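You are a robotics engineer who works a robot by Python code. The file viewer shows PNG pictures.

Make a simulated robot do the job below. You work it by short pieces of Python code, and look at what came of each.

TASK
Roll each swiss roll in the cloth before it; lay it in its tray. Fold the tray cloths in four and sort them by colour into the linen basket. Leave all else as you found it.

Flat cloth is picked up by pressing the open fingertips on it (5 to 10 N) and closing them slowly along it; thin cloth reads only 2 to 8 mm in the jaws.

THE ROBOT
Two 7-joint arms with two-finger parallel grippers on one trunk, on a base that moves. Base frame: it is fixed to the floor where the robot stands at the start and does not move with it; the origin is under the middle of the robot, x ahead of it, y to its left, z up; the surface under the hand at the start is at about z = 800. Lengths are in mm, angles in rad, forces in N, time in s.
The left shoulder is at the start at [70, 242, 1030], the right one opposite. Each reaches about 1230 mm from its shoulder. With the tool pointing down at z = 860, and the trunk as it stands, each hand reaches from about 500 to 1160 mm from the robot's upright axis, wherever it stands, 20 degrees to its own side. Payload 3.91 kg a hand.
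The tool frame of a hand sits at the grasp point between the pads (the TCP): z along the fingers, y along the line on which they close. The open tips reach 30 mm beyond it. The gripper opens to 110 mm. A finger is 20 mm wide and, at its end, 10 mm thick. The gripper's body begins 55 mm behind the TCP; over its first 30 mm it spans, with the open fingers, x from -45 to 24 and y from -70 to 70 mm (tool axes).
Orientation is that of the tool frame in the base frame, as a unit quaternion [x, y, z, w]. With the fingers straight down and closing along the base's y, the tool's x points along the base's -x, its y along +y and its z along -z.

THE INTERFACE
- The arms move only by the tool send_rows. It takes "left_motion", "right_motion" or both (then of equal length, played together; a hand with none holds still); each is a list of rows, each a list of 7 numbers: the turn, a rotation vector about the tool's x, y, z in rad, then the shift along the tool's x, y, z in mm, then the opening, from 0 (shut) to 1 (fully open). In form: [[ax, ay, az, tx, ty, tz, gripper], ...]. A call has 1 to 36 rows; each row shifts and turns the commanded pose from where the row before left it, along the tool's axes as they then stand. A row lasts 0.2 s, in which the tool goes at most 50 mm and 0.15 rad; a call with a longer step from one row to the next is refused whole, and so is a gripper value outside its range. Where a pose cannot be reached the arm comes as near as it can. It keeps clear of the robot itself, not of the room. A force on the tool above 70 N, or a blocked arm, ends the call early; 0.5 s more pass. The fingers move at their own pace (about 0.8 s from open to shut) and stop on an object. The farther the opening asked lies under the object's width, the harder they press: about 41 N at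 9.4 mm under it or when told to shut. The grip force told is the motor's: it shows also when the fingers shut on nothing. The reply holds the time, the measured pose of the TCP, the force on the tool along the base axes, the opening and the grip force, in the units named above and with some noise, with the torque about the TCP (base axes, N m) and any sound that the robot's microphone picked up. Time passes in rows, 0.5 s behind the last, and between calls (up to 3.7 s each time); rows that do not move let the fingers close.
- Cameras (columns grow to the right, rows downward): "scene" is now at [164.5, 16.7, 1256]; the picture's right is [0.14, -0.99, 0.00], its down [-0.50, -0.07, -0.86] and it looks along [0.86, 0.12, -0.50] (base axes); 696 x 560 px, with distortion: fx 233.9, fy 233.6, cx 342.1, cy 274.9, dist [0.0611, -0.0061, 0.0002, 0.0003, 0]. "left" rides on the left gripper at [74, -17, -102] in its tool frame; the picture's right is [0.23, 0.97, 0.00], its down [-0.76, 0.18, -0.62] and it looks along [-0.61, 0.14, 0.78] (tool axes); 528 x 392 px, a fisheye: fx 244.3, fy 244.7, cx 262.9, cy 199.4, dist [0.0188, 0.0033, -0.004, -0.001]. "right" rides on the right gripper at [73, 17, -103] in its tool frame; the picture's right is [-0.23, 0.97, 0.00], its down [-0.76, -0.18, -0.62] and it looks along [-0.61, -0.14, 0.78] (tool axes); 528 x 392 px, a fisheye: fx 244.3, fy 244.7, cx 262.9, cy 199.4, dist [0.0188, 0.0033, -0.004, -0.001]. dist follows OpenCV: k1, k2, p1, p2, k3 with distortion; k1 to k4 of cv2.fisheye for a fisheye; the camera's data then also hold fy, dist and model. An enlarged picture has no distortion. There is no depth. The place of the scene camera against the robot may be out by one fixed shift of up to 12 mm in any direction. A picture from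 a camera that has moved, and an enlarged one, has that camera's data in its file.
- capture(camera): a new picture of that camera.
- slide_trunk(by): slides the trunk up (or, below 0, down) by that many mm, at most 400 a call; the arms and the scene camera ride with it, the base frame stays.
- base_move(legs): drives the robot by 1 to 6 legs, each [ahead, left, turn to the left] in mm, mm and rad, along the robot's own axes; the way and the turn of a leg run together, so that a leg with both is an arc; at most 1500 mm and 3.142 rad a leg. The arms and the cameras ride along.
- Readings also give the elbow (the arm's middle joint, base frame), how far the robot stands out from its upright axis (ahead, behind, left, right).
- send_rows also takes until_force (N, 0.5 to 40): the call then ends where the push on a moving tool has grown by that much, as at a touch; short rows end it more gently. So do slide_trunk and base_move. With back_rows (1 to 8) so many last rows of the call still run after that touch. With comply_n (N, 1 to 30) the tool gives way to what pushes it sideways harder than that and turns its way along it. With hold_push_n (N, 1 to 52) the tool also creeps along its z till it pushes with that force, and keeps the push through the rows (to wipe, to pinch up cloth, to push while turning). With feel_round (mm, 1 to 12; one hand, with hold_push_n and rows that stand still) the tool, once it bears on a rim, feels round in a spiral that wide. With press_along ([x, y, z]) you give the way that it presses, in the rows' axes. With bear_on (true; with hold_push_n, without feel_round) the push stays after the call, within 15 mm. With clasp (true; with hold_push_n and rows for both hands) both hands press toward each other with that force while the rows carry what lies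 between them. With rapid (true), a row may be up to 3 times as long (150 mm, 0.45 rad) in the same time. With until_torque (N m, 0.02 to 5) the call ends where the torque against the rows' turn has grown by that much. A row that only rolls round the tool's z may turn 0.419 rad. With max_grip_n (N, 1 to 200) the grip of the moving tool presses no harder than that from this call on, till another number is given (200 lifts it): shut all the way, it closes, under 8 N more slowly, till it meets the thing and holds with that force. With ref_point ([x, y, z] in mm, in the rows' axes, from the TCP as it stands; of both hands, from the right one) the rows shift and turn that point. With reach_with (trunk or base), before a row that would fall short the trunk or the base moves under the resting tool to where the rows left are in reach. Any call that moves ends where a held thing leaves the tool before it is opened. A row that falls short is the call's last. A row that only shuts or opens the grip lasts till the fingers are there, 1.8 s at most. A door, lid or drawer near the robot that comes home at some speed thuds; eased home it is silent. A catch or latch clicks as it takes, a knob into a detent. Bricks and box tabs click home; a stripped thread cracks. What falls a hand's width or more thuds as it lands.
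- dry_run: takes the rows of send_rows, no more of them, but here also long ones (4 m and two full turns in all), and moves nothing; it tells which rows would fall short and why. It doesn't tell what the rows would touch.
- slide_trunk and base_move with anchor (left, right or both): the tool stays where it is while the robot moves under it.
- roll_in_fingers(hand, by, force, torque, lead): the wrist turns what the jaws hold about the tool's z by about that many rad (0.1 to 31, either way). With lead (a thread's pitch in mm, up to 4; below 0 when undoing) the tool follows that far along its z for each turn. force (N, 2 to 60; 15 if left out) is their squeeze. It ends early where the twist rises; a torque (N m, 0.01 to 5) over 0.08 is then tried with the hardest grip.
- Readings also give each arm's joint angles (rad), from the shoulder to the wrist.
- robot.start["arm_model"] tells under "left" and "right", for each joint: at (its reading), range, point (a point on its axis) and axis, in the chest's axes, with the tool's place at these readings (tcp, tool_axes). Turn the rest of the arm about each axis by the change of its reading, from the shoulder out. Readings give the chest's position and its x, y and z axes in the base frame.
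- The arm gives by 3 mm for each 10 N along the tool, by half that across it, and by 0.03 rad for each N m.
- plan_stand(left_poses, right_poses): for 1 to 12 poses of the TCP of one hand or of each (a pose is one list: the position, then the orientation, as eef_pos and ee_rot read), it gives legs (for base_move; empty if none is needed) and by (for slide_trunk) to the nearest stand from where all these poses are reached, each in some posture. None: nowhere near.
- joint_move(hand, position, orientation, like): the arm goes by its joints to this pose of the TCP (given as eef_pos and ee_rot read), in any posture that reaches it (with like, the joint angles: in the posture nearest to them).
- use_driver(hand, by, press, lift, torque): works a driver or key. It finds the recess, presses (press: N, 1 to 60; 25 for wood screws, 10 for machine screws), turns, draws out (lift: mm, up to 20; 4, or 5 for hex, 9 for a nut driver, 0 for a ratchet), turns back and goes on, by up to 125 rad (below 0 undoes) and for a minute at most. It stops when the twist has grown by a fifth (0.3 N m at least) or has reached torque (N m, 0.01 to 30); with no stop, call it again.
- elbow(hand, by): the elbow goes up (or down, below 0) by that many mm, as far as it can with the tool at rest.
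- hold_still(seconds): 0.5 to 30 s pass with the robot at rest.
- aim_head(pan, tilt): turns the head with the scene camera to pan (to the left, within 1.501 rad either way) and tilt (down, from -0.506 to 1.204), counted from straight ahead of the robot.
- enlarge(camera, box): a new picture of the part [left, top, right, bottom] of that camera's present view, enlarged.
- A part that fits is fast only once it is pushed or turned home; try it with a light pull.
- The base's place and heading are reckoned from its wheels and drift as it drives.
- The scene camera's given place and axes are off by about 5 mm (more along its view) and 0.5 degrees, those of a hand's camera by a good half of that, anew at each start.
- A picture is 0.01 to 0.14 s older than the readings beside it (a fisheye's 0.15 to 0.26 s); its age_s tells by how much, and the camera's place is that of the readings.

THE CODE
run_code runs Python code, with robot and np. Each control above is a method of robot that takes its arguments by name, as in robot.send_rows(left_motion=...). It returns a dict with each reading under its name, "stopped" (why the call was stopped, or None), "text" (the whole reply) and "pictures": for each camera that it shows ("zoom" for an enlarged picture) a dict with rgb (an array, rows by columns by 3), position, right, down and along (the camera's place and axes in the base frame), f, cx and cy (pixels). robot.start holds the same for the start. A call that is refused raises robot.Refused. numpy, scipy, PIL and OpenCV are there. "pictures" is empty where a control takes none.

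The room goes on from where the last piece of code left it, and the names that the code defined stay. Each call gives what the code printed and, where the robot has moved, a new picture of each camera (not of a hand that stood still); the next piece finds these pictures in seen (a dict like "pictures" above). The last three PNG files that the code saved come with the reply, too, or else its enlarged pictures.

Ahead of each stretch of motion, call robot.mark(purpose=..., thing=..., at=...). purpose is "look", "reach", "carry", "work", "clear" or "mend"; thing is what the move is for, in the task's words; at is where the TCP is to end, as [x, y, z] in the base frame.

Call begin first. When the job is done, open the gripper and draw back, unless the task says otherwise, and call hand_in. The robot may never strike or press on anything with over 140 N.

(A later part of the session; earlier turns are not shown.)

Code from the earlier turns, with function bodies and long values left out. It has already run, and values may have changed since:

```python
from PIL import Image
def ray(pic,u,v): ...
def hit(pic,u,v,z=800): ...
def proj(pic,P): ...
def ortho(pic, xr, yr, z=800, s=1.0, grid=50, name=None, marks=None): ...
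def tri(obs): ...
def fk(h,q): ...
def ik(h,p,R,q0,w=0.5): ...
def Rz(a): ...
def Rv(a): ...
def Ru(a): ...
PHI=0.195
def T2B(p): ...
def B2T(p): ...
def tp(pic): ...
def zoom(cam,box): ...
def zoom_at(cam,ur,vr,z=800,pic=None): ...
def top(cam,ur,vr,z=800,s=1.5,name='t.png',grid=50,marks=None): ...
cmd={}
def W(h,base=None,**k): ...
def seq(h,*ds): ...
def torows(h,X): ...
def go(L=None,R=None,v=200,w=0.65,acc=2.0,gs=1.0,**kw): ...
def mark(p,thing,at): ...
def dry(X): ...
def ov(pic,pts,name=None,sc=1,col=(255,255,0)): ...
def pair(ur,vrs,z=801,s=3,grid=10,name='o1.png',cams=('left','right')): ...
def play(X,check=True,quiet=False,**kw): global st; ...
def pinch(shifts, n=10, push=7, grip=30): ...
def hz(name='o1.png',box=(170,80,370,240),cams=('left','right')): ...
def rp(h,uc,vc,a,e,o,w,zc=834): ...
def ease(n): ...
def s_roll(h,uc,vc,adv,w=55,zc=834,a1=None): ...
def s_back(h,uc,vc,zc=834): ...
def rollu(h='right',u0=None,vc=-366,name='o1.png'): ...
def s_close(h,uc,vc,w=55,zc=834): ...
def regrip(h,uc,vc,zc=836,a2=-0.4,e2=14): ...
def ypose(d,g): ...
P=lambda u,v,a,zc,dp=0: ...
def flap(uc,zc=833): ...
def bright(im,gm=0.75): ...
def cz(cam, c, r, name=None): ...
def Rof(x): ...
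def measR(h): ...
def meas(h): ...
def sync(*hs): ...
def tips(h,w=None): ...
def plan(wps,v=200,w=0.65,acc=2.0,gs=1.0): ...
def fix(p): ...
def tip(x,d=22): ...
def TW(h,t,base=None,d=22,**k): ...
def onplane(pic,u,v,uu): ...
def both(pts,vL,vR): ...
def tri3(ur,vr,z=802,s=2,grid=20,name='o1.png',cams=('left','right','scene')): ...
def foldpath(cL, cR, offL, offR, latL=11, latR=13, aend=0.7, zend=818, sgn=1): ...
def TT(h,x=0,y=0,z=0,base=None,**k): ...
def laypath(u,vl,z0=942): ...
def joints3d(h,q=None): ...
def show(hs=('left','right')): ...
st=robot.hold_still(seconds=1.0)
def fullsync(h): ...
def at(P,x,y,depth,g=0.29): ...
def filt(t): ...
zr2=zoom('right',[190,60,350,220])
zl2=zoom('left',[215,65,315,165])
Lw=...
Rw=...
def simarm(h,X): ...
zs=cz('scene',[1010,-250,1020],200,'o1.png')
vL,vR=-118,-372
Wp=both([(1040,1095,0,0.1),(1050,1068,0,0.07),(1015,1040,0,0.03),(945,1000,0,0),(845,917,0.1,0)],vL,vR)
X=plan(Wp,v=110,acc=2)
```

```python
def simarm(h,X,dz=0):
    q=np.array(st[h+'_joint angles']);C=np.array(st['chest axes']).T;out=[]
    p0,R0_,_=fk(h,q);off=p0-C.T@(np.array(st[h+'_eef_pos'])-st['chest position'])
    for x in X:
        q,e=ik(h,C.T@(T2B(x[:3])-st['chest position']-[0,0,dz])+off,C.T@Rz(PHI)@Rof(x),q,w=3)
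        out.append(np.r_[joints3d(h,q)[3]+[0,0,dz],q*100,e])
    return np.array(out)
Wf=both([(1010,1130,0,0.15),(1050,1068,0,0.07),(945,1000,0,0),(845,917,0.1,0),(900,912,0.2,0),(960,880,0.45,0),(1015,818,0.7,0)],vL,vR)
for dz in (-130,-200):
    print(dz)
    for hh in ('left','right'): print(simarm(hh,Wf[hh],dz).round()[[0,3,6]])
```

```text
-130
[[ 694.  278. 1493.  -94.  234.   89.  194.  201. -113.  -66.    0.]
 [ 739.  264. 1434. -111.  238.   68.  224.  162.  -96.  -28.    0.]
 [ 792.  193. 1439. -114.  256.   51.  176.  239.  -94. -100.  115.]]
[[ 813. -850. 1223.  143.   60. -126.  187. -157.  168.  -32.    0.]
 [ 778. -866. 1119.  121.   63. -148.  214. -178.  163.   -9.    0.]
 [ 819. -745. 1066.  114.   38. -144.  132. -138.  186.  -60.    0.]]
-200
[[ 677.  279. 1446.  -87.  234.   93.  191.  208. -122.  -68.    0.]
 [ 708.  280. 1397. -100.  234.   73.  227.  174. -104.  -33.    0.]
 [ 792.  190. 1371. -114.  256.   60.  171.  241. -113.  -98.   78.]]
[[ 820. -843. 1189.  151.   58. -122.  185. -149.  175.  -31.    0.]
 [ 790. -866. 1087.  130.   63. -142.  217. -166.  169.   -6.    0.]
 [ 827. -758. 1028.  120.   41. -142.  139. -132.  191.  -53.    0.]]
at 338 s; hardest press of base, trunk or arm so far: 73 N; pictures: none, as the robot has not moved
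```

```python
for dz,dv,ue,aL in ((-130,200,950,0.5),(-130,250,930,0.7),(-200,200,950,0.6),(-200,250,930,0.7),(-200,100,950,0.4),(-130,280,900,0.6)):
    Wf=both([(1010,1130,0,0.15),(ue+35,1068,0,0.07),(ue-70,1000,0,0),(ue-170,917,0.1,0),(ue-115,912,0.2,0),(ue-55,880,0.45*aL/.7,0),(ue-20,818,aL,0)],vL+dv,vR+dv)
    print(dz,dv,ue,aL)
    for hh in ('left','right'): print(simarm(hh,Wf[hh],dz).round()[[3,6]])
```

```text
-130 200 950 0.5
[[ 500.  433. 1335.  -97.  181.   56.  231.  147. -123.  -65.    0.]
 [ 785.  207. 1432. -114.  254.   26.  171.  236.  -98. -121.    0.]]
[[ 855. -669. 1102.  124.   24. -155.  203. -179.  164.   20.    0.]
 [ 839. -636. 1050.  113.   18. -149.  145. -152.  168.  -30.    0.]]
-130 250 930 0.7
[[ 419.  452. 1282.  -94.  162.   59.  231.  143. -136.  -78.    0.]
 [ 787.  203. 1433. -114.  256.   16.  165.  249. -111. -137.   12.]]
[[ 862. -614. 1101.  124.   14. -157.  198. -179.  164.   25.    0.]
 [ 833. -577. 1029.  109.    7. -145.  131. -140.  176.  -31.    0.]]
-200 200 950 0.6
[[ 470.  441. 1262.  -86.  175.   63.  234.  157. -138.  -67.    0.]
 [ 735.  277. 1343. -114.  236.   49.  172.  222. -131. -110.    0.]]
[[ 869. -664. 1078.  132.   23. -149.  206. -168.  168.   24.    0.]
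 [ 850. -635. 1006.  118.   18. -144.  146. -138.  177.  -26.    0.]]
-200 250 930 0.7
[[ 398.  454. 1201.  -85.  157.   68.  234.  152. -152.  -79.    0.]
 [ 719.  296. 1335. -114.  232.   45.  168.  223. -141. -117.    0.]]
[[ 876. -610. 1078.  133.   13. -151.  201. -168.  167.   29.    0.]
 [ 848. -585.  991.  115.    8. -142.  138. -133.  180.  -24.    0.]]
-200 100 950 0.4
[[ 585.  386. 1341.  -92.  203.   64.  240.  162. -119.  -43.    0.]
 [ 751.  256. 1352. -114.  241.   58.  187.  208. -111.  -85.    0.]]
[[ 839. -768. 1076.  130.   43. -147.  220. -168.  169.   18.    0.]
 [ 833. -743. 1027.  121.   38. -147.  170. -152.  169.  -26.    0.]]
-130 280 900 0.6
[[ 350.  454. 1233.  -95.  146.   64.  233.  138. -147.  -87.    0.]
 [ 728.  286. 1406. -114.  235.   28.  172.  222. -114. -123.    0.]]
[[ 863. -578. 1098.  124.    7. -158.  198. -180.  164.   32.    0.]
 [ 834. -566. 1031.  109.    5. -148.  139. -147.  169.  -23.    0.]]
at 338 s; hardest press of base, trunk or arm so far: 73 N; pictures: none, as the robot has not moved
```

```python
vL,vR=92,-162
Wp=both([(985,1110,0,0.08)],vL,vR)
mark('carry','blue tray cloth',Wp['right'][-1])
play(plan(Wp,v=150,acc=2.5))
st=robot.slide_trunk(by=-135,anchor='both');print(filt(st['text']))
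show();sync()
ue=930
Wp=both([(ue+45,1072,0,0.06),(ue,1040,0,0.03),(ue-70,1000,0,0),(ue-170,917,0.1,0)],vL,vR)
X=plan(Wp,v=110,acc=2);print(dry(X))
Wf={hh:Wp[hh]+both([(ue-115,912,0.15,0),(ue-55,880,0.35,0),(ue-15,818,0.55,0)],vL,vR)[hh] for hh in Wp}
print(dry(plan(Wf,v=110)))
```

```text
t 340.5 rows 10
left [ 987.4   95.3 1130.6] ang [-1.57  0.   -0.08 -0.  ] err [ 2.4  1.5 -1.3] 0.009 w 2.3 gf 40.5 F [-0.3  0.6 -1. ] q [-0.89  2.15  0.52  1.93  1.83 -0.98 -0.91] elb [ 614.  354. 1576.]
right [ 985.9 -163.4 1132.2] ang [-1.57  0.    0.08  0.  ] err [0.9 0.3 0.3] 0.001 w 1.7 gf 41.1 F [-0.1  0.4  0.1] q [ 1.32  0.24 -1.43  1.7  -1.8   1.6  -0.15] elb [ 864. -670. 1281.]
[]
left [ 987.2   95.2 1130.9] ang [-1.57  0.   -0.08 -0.  ] err [ 2.2  1.5 -1. ] 0.009 w 2.3 gf 41.0 F [-0.7 -0.2  0.8] q [-0.7   2.12  0.56  1.93  1.95 -1.18 -0.95] elb [ 570.  363. 1481.]
right [ 985.5 -163.6 1132.6] ang [-1.57  0.    0.08  0.  ] err [0.5 0.2 0.7] 0.001 w 1.7 gf 40.9 F [ 0.1 -0.2 -0.1] q [ 1.45  0.23 -1.32  1.71 -1.66  1.72 -0.12] elb [ 879. -659. 1218.]
every row is in reach
every row is in reach
at 343 s; hardest press of base, trunk or arm so far: 73 N; pictures: scene, right, left
```

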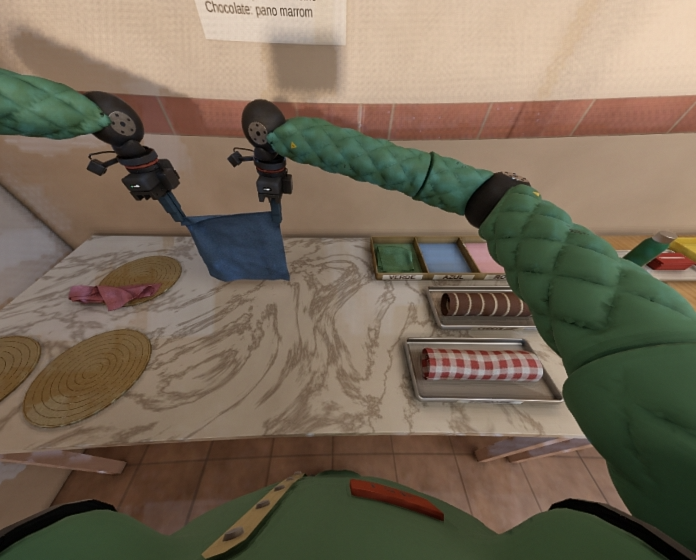

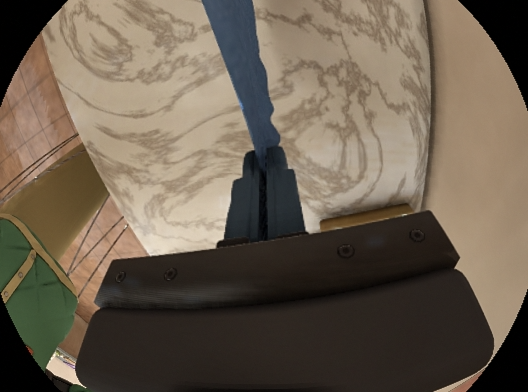

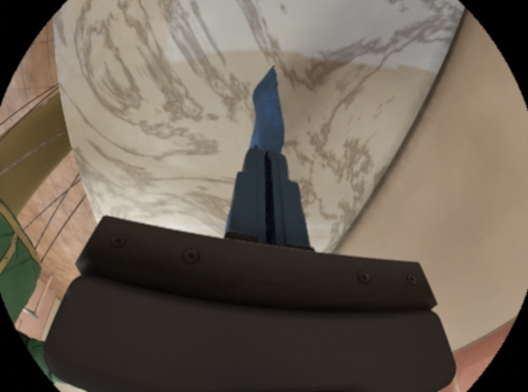

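```python
mark('work','blue tray cloth',Wp['right'][-1])
play(X,check=False)
ps=tri3((740,1020),(-210,150),s=1.45)
```

```text
t 346.6 rows 16
left [762.6  92.5 936.7] ang [-1.57  0.1   0.   -0.  ] err [ 0.4  0.5 -2.2] 0.006 w 2.3 gf 41.1 F [ 0.3  0.5 -0.2] q [-0.71  1.89  0.24  2.34  1.48 -1.11 -0.64] elb [ 498.  422. 1383.]
right [ 761.7 -162.4  938.2] ang [-1.57  0.1   0.    0.  ] err [-0.5 -0.4 -0.7] 0.007 w 1.7 gf 40.8 F [0.6 0.5 0. ] q [ 1.21  0.22 -1.54  2.05 -1.81  1.66  0.23] elb [ 845. -660. 1085.]
at 347 s; hardest press of base, trunk or arm so far: 73 N; pictures: scene, right, left, o1.png
```

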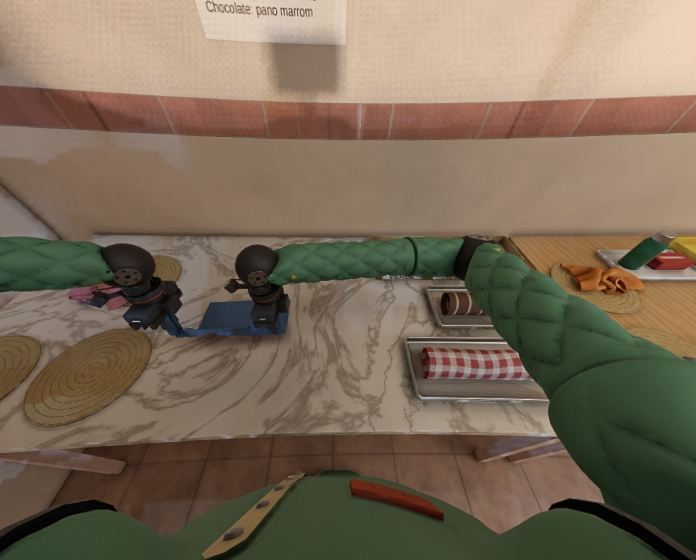

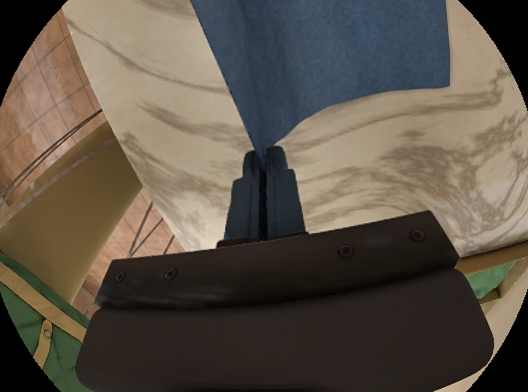

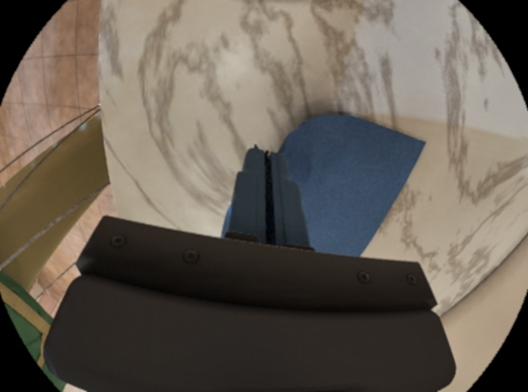

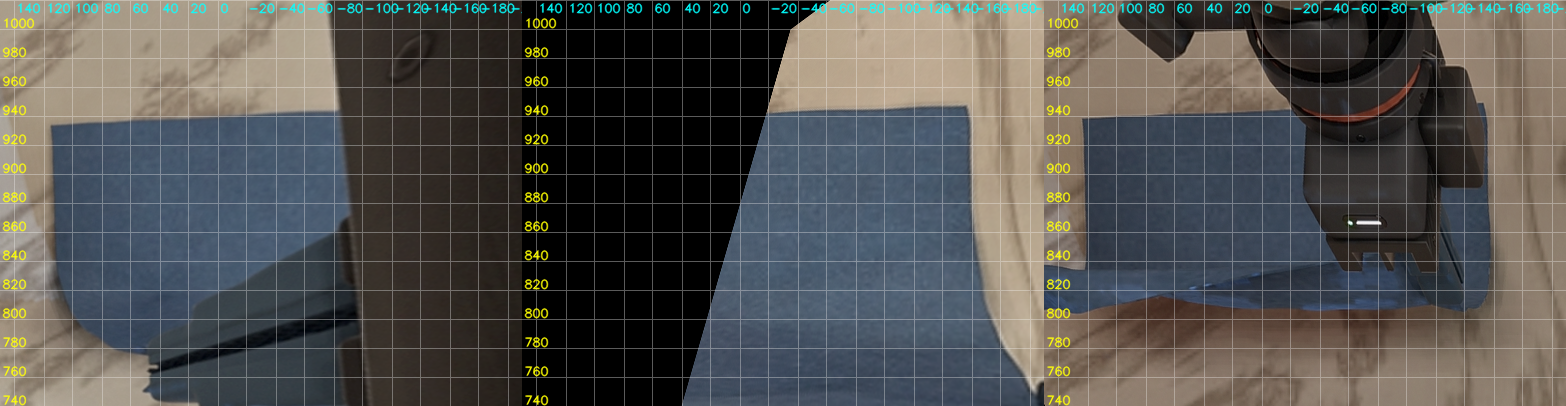

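```python
sync()
Wp=foldpath((934,115),(947,-157),38,16,latL=9,latR=10,aend=0.58,zend=819)
X=plan(Wp,v=100,acc=2)
print([round(np.linalg.norm(tip(a)-tip(b))) for a,b in zip(X['left'],X['right'])]);print(dry(X))
print(simarm('right',X['right'])[-1].round())
mark('work','blue tray cloth',Wp['right'][-1])
play(X)
zs=cz('scene',[880,-20,820],170,'o2.png')
```

```text
[255, 254, 254, 255, 254, 254, 254, 254, 254, 254, 254, 254, 254]
every row is in reach
[ 837. -598. 1043.  112.   12. -147.  135. -147.  174.  -37.    0.]
t 350.0 rows 13
left [907.1 104.2 839.1] ang [-1.57  0.58  0.    0.05] err [-1.4 -0.6  1.7] 0.009 w 2.3 gf 41.1 F [-0.4 -0.3  0.9] q [-1.13  2.44  0.3   1.75  2.3  -1.07 -1.15] elb [ 746.  252. 1417.]
right [ 943.8 -148.4  836.2] ang [-1.57  0.58  0.    0.05] err [ 1.3 -1.2 -1.2] 0.003 w 1.7 gf 40.6 F [-0.9 -0.6 -0.7] q [ 1.13  0.12 -1.48  1.37 -1.47  1.73 -0.36] elb [ 835. -605. 1044.]
at 350 s; hardest press of base, trunk or arm so far: 73 N; pictures: scene, right, left, o2.png
```

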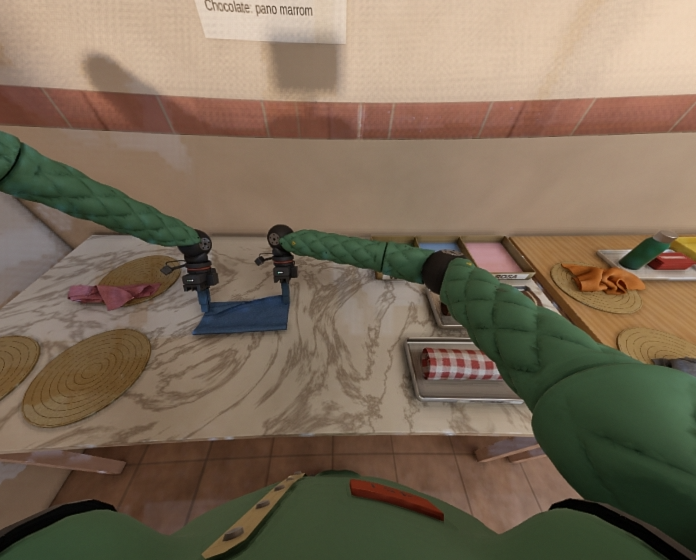

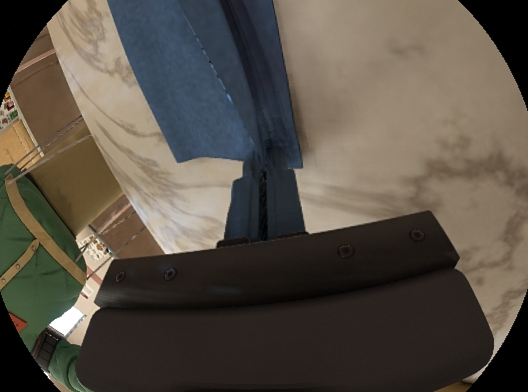

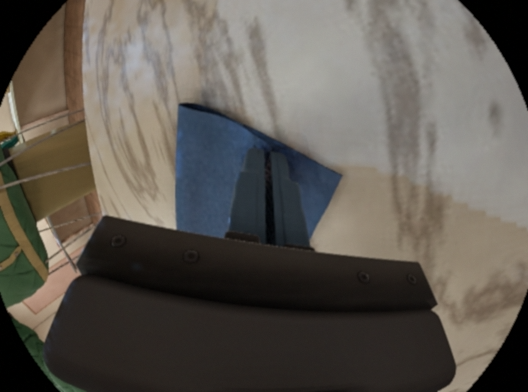

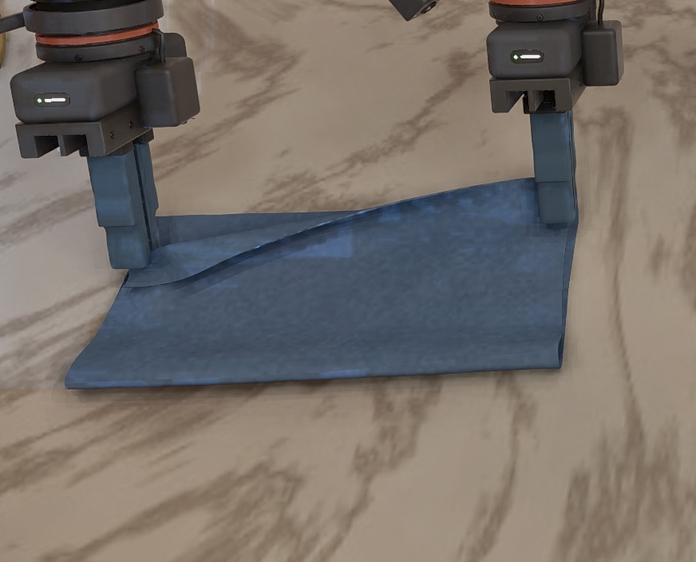

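```python
mark('clear','blue tray cloth',[975,-148,880])
X={hh:[TT(hh,y=-2,g=0.15),TT(hh,y=-7,g=0.22),TT(hh,y=-10,g=0.22),TT(hh,y=-10,z=-3,g=0.22),TT(hh,y=-9,z=-10,g=0.22),TT(hh,y=-7,z=-22,g=0.22),TT(hh,y=-5,z=-36,g=0.22),TT(hh,y=-4,z=-50,g=0.22)] for hh in ('left','right')}
play(X,quiet=True)
go(L=[dict(dz=40,du=0,a=0.4),dict(u=900,v=260,z=1010,a=0.0,psi=-0.9,y=0)],R=[dict(dz=40,du=0,a=0.4),dict(u=900,v=-35,z=950,a=0,psi=-0.3,g=0.45)])
ps=tri3((760,990),(-200,160),s=2.1,cams=('right','scene'))
zs=cz('scene',[880,-20,820],170,'o2.png')
```

```text
t 355.6 rows 15
left [ 900.5  259.5 1011.4] ang [-0.9  0.   0.   0. ] err [ 0.5 -0.5  1.4] 0.007 w 24.4 gf 0.0 F [-0.1  0.7  0.1] q [-0.44  2.18 -0.11  1.97  1.95 -0.83 -0.53] elb [ 521.  359. 1535.]
right [900.3 -34.  949.8] ang [-0.3   0.    0.    0.05] err [ 0.3  1.  -0.2] 0.005 w 48.7 gf 0.0 F [ 0.2 -0.5  0.5] q [ 1.37  0.   -1.6   1.62 -1.78  1.55 -1.28] elb [ 878. -538. 1162.]
at 356 s; hardest press of base, trunk or arm so far: 73 N; pictures: scene, right, left, o1.png, o2.png
```

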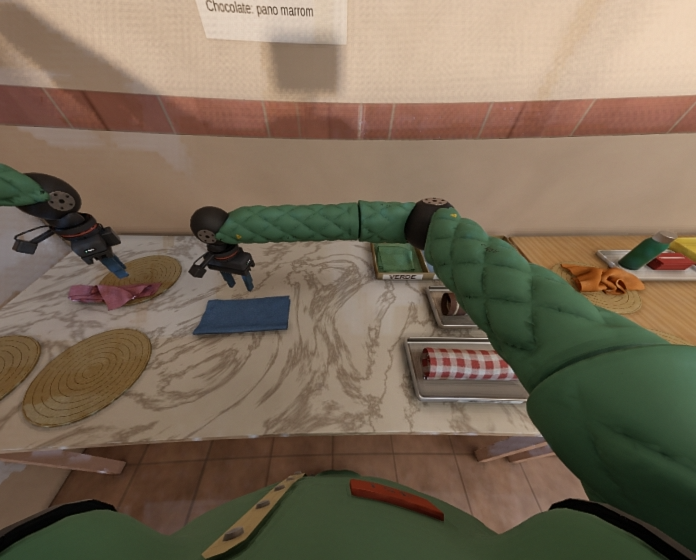

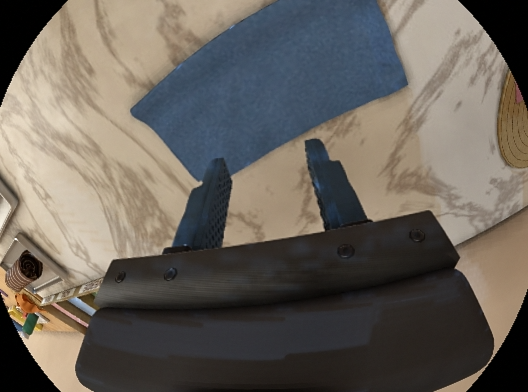

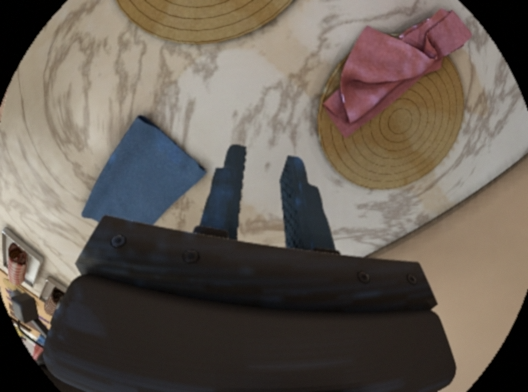

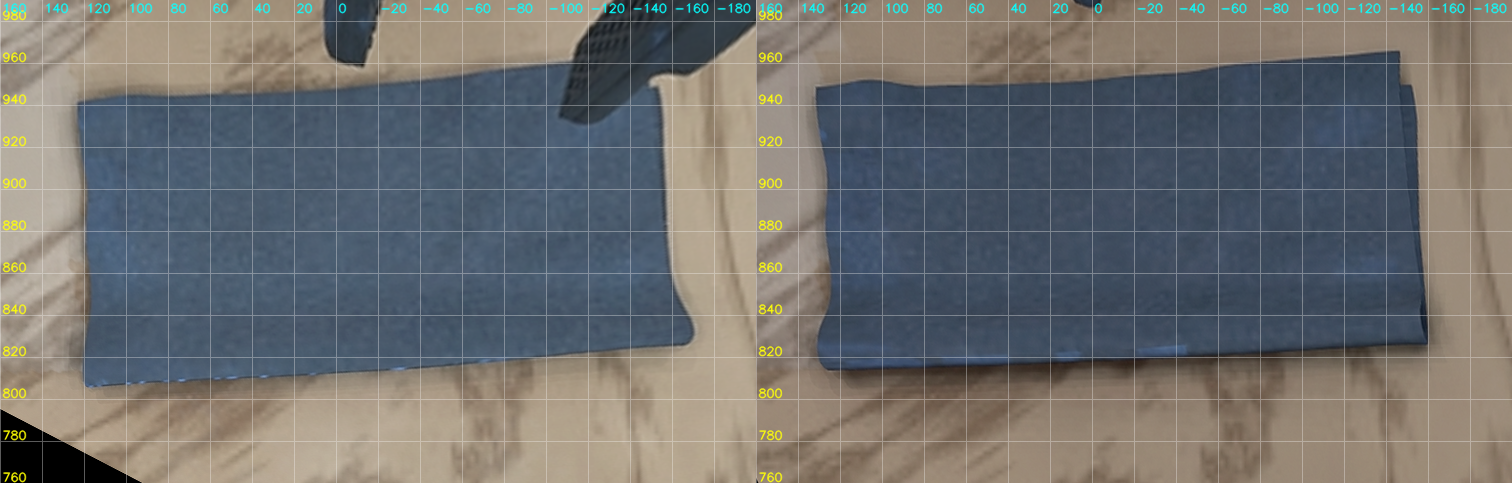

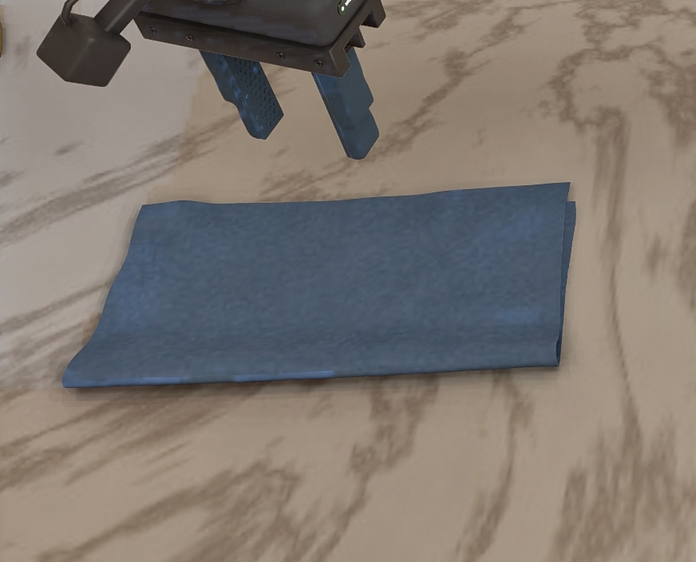

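```python
sync('right');h='right'
mark('reach','blue tray cloth',[885,-18,833])
go(R=[dict(u=888,v=-21,z=885,psi=0.0,y=0.055,g=0.4),dict(u=886,v=-18.5,z=838)],v=130,quiet=True)
play({h:[cmd[h]]*3},check=False,hold_push_n=8)
sync(h)
mark('work','blue tray cloth',[877,-19,833])
pinch({h:(-10,-0.5)},n=9,push=8,grip=200)
ps=tri3((780,980),(-180,140),s=2.3,cams=('right','scene'))
```

```text
t 358.6 rows 3
right [888.2 -19.1 831.2] ang [0.   0.   0.   0.06] err [ 2.2 -0.6 -6.8] 0.004 w 41.7 gf 0.6 F [ 0.4 -0.4  6.8] q [ 1.27 -0.04 -1.72  1.53 -1.88  1.43 -1.59] elb [ 860. -519. 1110.]
t 361.0 rows 11
right [879.6 -18.4 831.8] ang [0.   0.   0.   0.06] err [1.4 1.2 0.6] 0.004 w 2.2 gf 41.0 F [ 1.8 -0.7  7.1] q [ 1.27 -0.04 -1.72  1.55 -1.89  1.43 -1.57] elb [ 860. -518. 1109.]
at 361 s; hardest press of base, trunk or arm so far: 73 N; pictures: scene, right, o1.png
```

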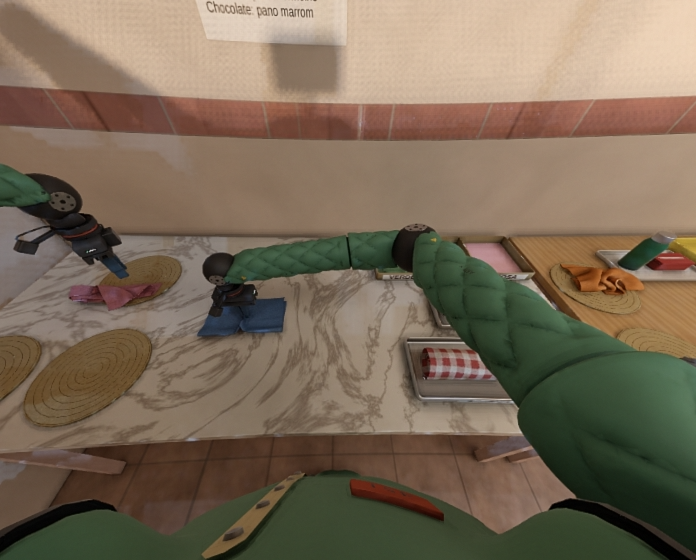

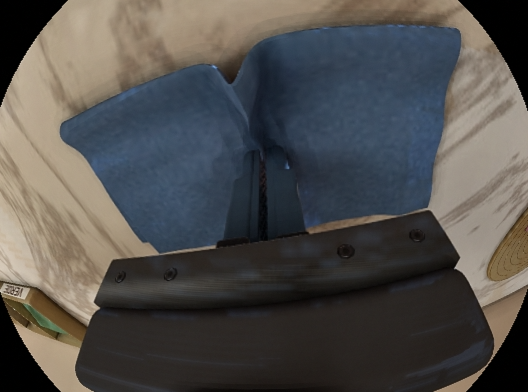

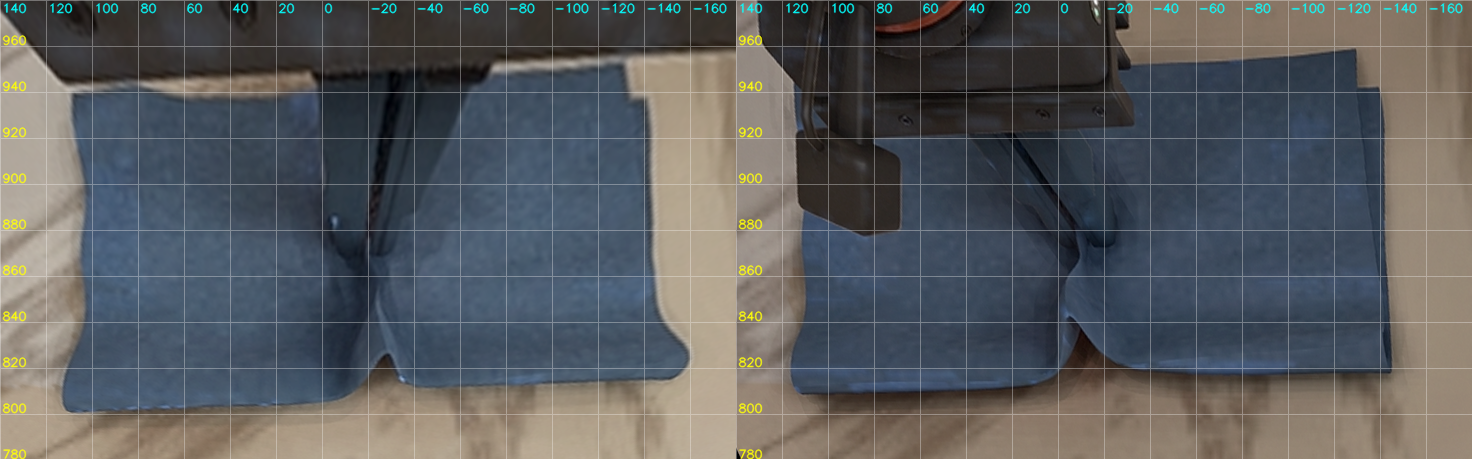

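```python
sync(h)
mark('work','blue tray cloth',[885,-35,985])
go(R=[dict(dz=45)],v=70)
zs=cz('scene',[880,-20,830],150,'o2.png')
zl=cz('left',[880,20,830],130,'o1.png')
```

```text
t 362.5 rows 6
right [877.7 -19.2 874.6] ang [0.   0.   0.   0.06] err [-1.9 -0.8 -2.2] 0.002 w 2.2 gf 41.0 F [ 0.3  0.1 -0.5] q [ 1.31 -0.03 -1.69  1.59 -1.84  1.47 -1.55] elb [ 867. -523. 1129.]
at 363 s; hardest press of base, trunk or arm so far: 73 N; pictures: scene, right, o2.png, o1.png
```

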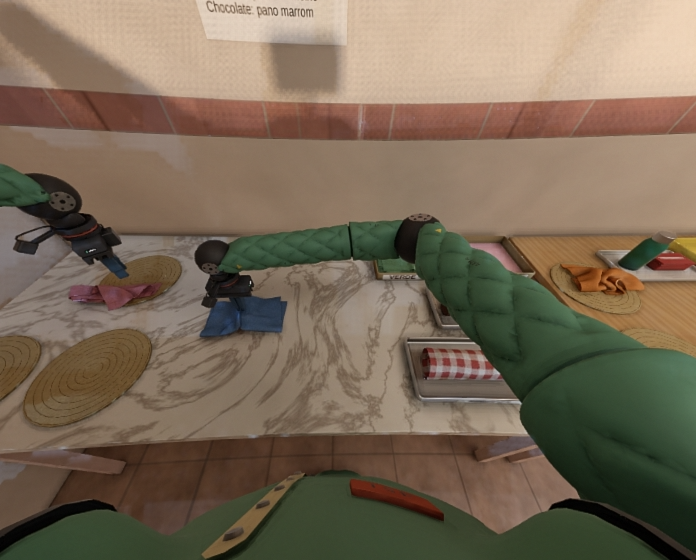

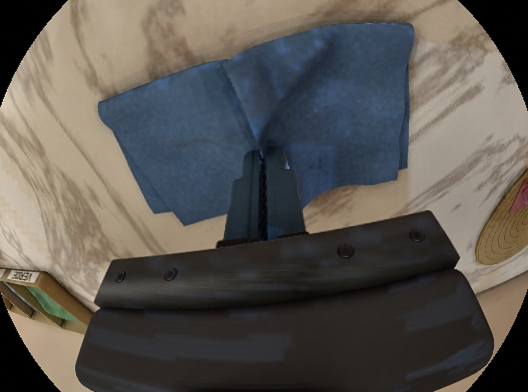

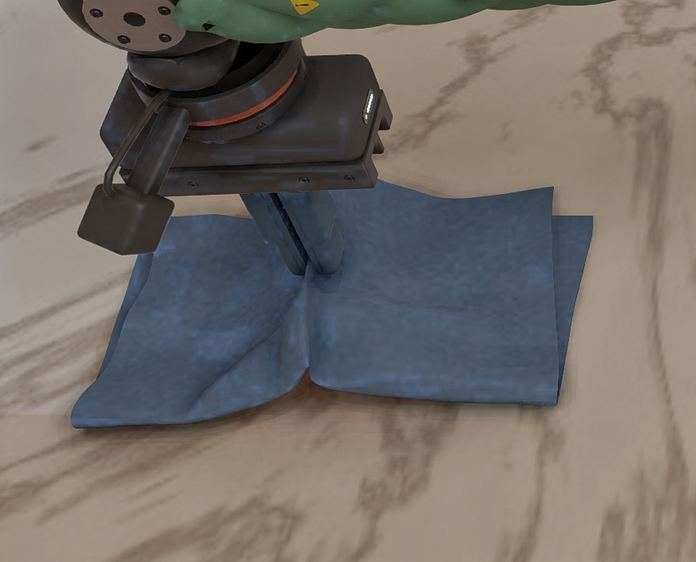

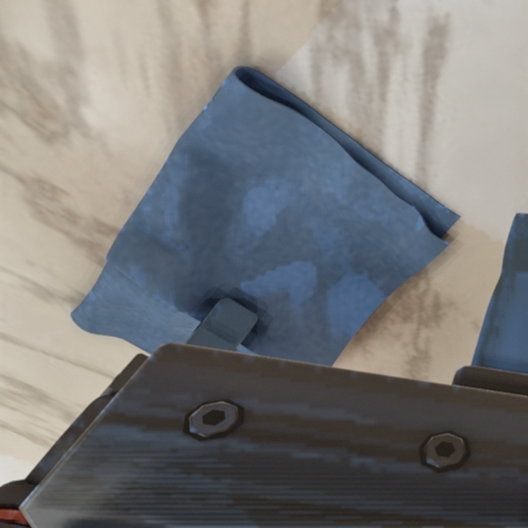

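```python
ps=tri3((780,980),(-180,140),s=2.3,cams=('left','scene'))
```

```text
at 363 s; hardest press of base, trunk or arm so far: 73 N; pictures: o1.png
```

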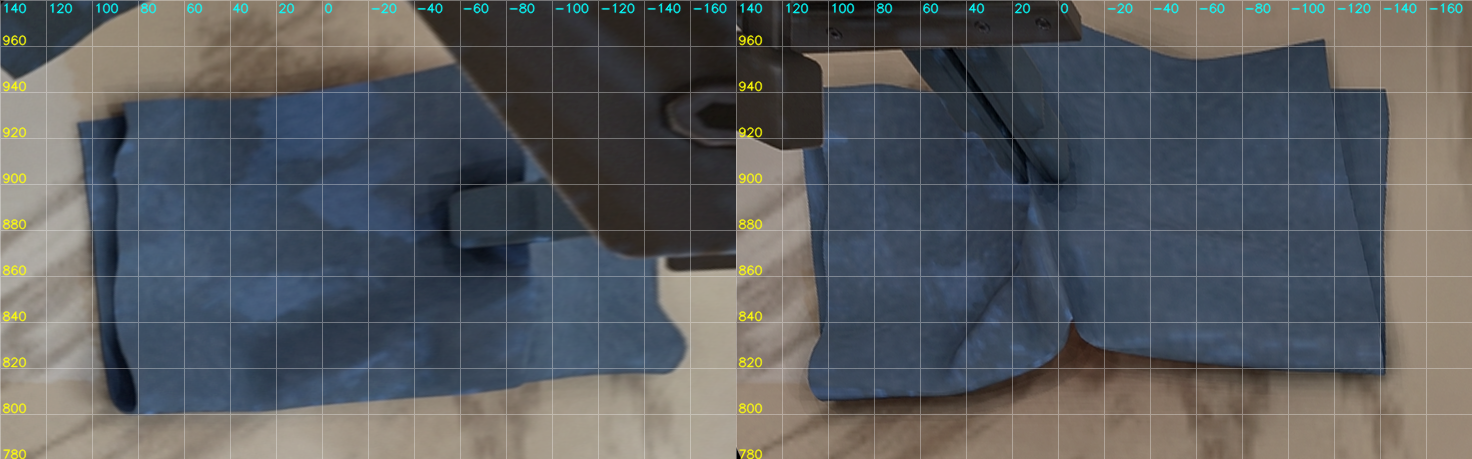

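```python
sync(h)
mark('mend','blue tray cloth',[882,-19,832])
go(R=[dict(u=879,v=-18.5,z=836)],v=60,quiet=True)
play({h:[cmd[h]]*2},check=False,hold_push_n=4,quiet=True)
sync(h)
n=12
play({h:[W(h,du=-1.0*k,g=0.03+0.85*k/n) for k in range(1,n+1)]},check=False,hold_push_n=4)
sync(h)
ps=tri3((770,970),(-180,140),s=2.3,cams=('right','scene'))
zl=cz('left',[880,20,830],130,'o2.png')
```

```text
t 367.2 rows 12
right [868.  -17.3 834. ] ang [0.   0.   0.   0.06] err [ 0.6  1.7 -1.1] 0.002 w 96.5 gf 0.0 F [-0.5 -0.  -0.5] q [ 1.27 -0.04 -1.73  1.57 -1.88  1.43 -1.55] elb [ 860. -520. 1109.]
at 367 s; hardest press of base, trunk or arm so far: 73 N; pictures: scene, right, o1.png, o2.png
```

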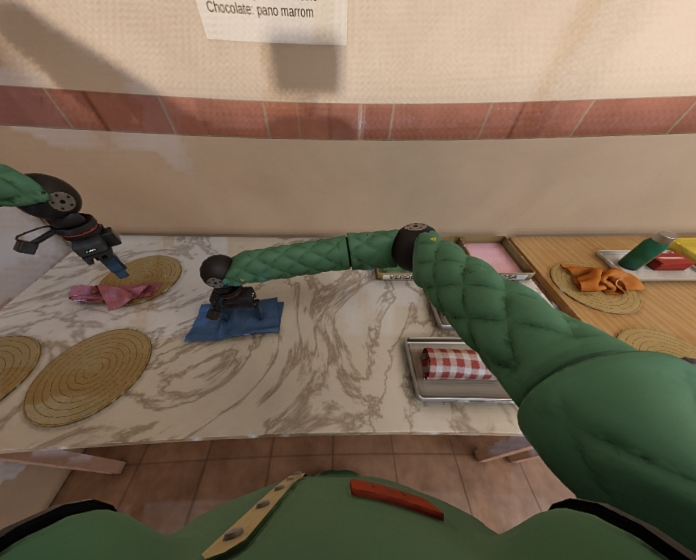

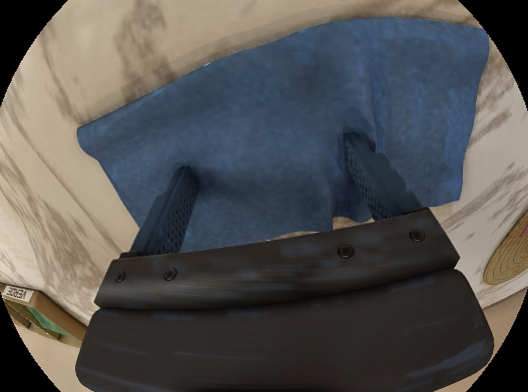

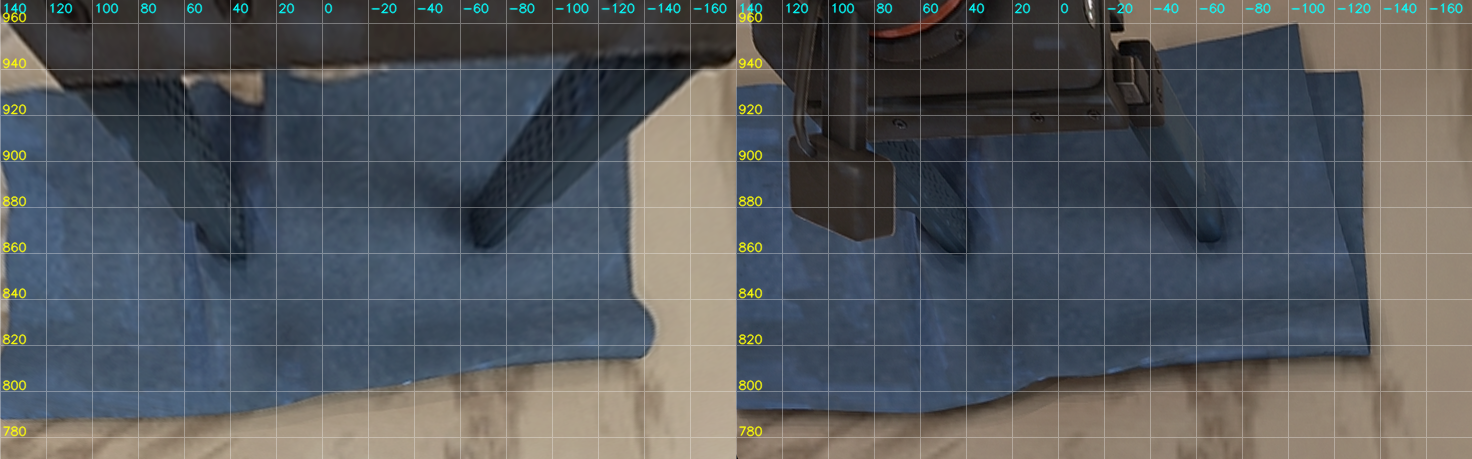

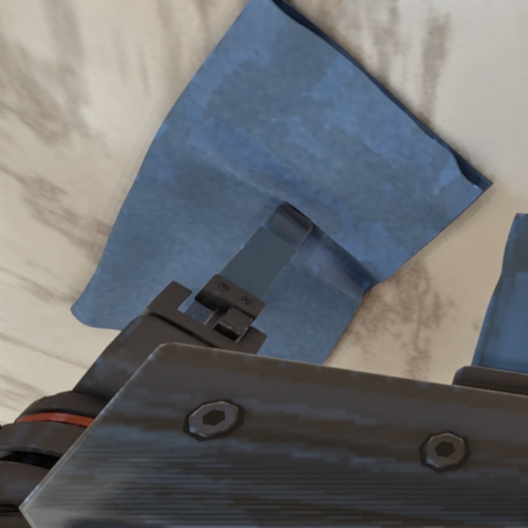

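```python
mark('mend','blue tray cloth, top corner',[945,-95,833])
go(R=[dict(dz=30),dict(u=925,v=-90,z=915,g=0.3)],v=130)
ps=tri3((770,980),(-170,170),s=2.2,cams=('right','scene'))
zs=cz('scene',[870,0,820],165,'o2.png')
```

```text
t 369.1 rows 8
right [925.2 -91.2 915.8] ang [0.   0.   0.   0.06] err [ 0.2 -1.2  0.8] 0.003 w 33.3 gf 0.0 F [ 0.1 -0.   0.3] q [ 1.37  0.1  -1.66  1.66 -1.79  1.48 -1.63] elb [ 877. -595. 1164.]
at 369 s; hardest press of base, trunk or arm so far: 73 N; pictures: scene, right, o1.png, o2.png
```

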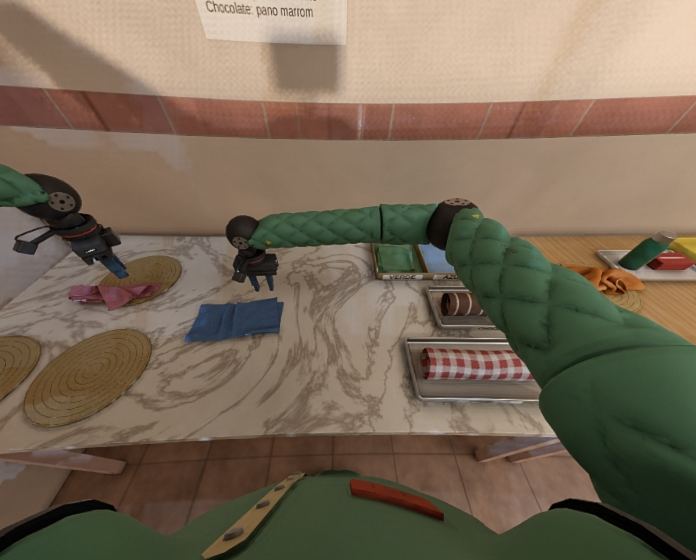

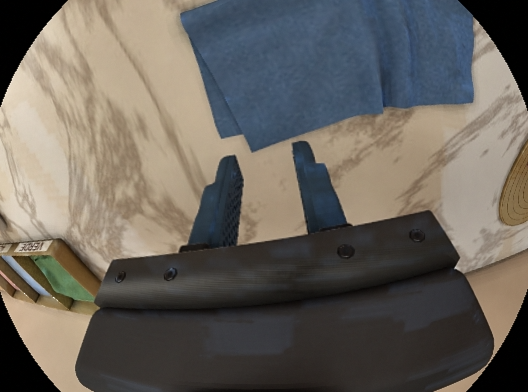

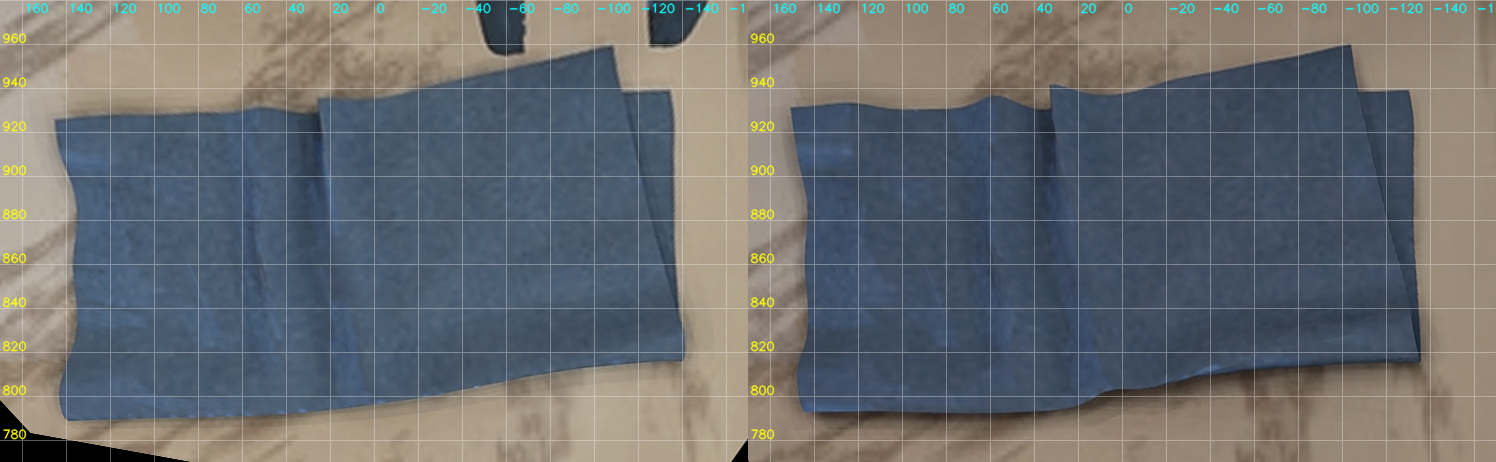

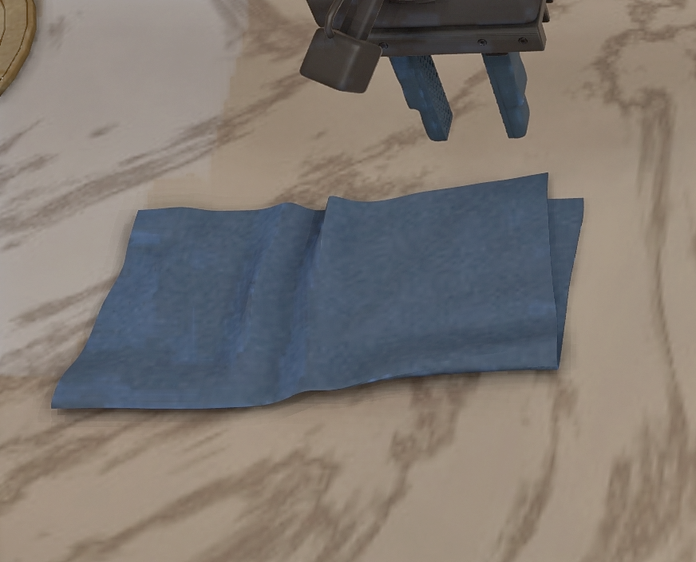

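```python
sync(h)
go(R=[dict(u=952,v=-95,z=862,g=0.0,y=0.1),dict(u=954.5,v=-95,z=835)],v=90,quiet=True)
play({h:[cmd[h]]*3},check=False,hold_push_n=4)
sync(h)
mark('mend','blue tray cloth, top corner',[948,-121,831])
play({h:[W(h,du=-7*f,dv=-27*f) for f in ease(8)]},check=False,hold_push_n=4)
ps=tri3((770,980),(-170,170),s=2.2,cams=('right','scene'))
```

```text
t 372.5 rows 3
right [953.5 -94.2 830.8] ang [0.  0.  0.  0.1] err [-1.   0.8 -4.2] 0.007 w 0.0 gf 31.9 F [-0.1 -1.3  4.1] q [ 1.3   0.08 -1.72  1.54 -1.85  1.4  -1.75] elb [ 867. -586. 1129.]
t 374.4 rows 8
right [ 945.8 -121.7  831.1] ang [0.  0.  0.  0.1] err [-0.7 -0.4  0.3] 0.007 w 0.0 gf 31.4 F [0.8 1.  4. ] q [ 1.31  0.13 -1.73  1.6  -1.86  1.39 -1.73] elb [ 865. -608. 1126.]
at 374 s; hardest press of base, trunk or arm so far: 73 N; pictures: scene, right, o1.png
```

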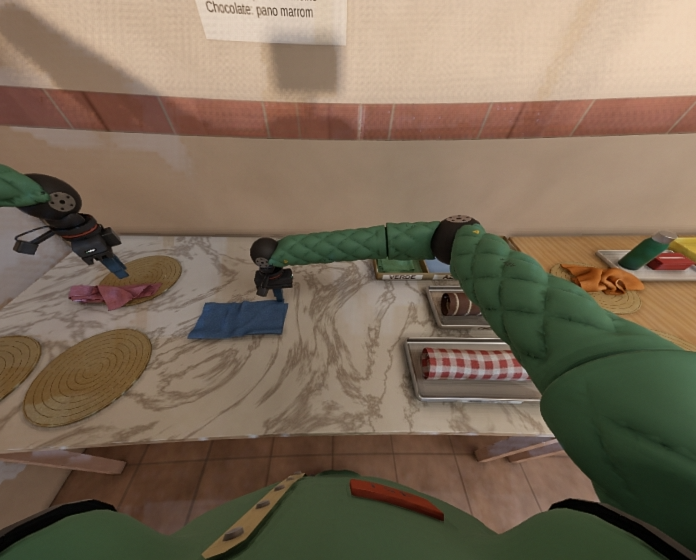

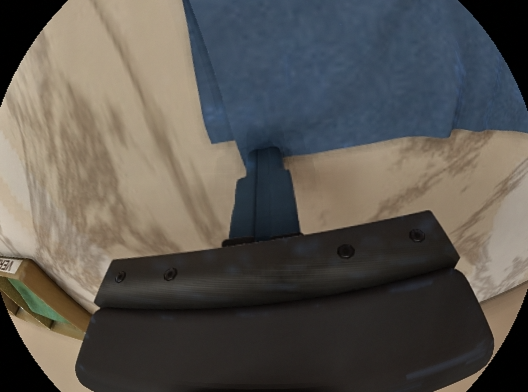

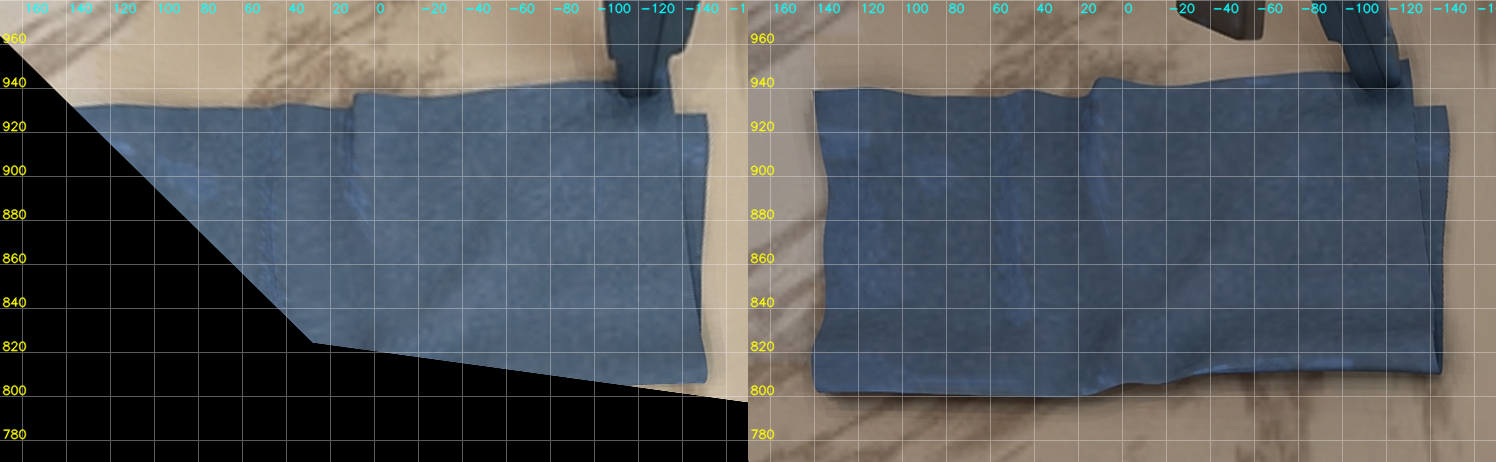

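```python
sync('left')
mark('mend','blue tray cloth, left end',[915,112,832])
go(L=[dict(u=912,v=135,z=900,g=0.1),dict(u=914,v=112,z=837)],v=150,quiet=True)
play({'left':[cmd['left']]*4},check=False,hold_push_n=9,bear_on=True)
sync('right')
mark('mend','blue tray cloth, top corner',[944,-142,831])
play({h:[W(h,du=-2*f,dv=-21*f) for f in ease(8)]},check=False,hold_push_n=4)
ps=tri3((770,980),(-180,160),s=2.2,cams=('right','scene'))
```

```text
t 378.0 rows 4
left [914.2 112.4 831.9] ang [-0.9  0.   0.   0. ] err [ 0.2  0.4 -5.1] 0.006 w 11.3 gf 0.0 F [-0.3  1.8  8.2] q [-1.01  2.34  0.21  1.98  1.62 -0.58 -0.02] elb [ 696.  295. 1446.]
t 379.8 rows 8
right [ 943.8 -139.5  831.2] ang [0.  0.  0.  0.1] err [-0.1  3.6  0.1] 0.004 w 0.0 gf 31.9 F [0.1 1.8 3.3] q [ 1.31  0.17 -1.73  1.64 -1.86  1.39 -1.74] elb [ 864. -633. 1128.]
at 380 s; hardest press of base, trunk or arm so far: 73 N; pictures: scene, right, left, o1.png
```

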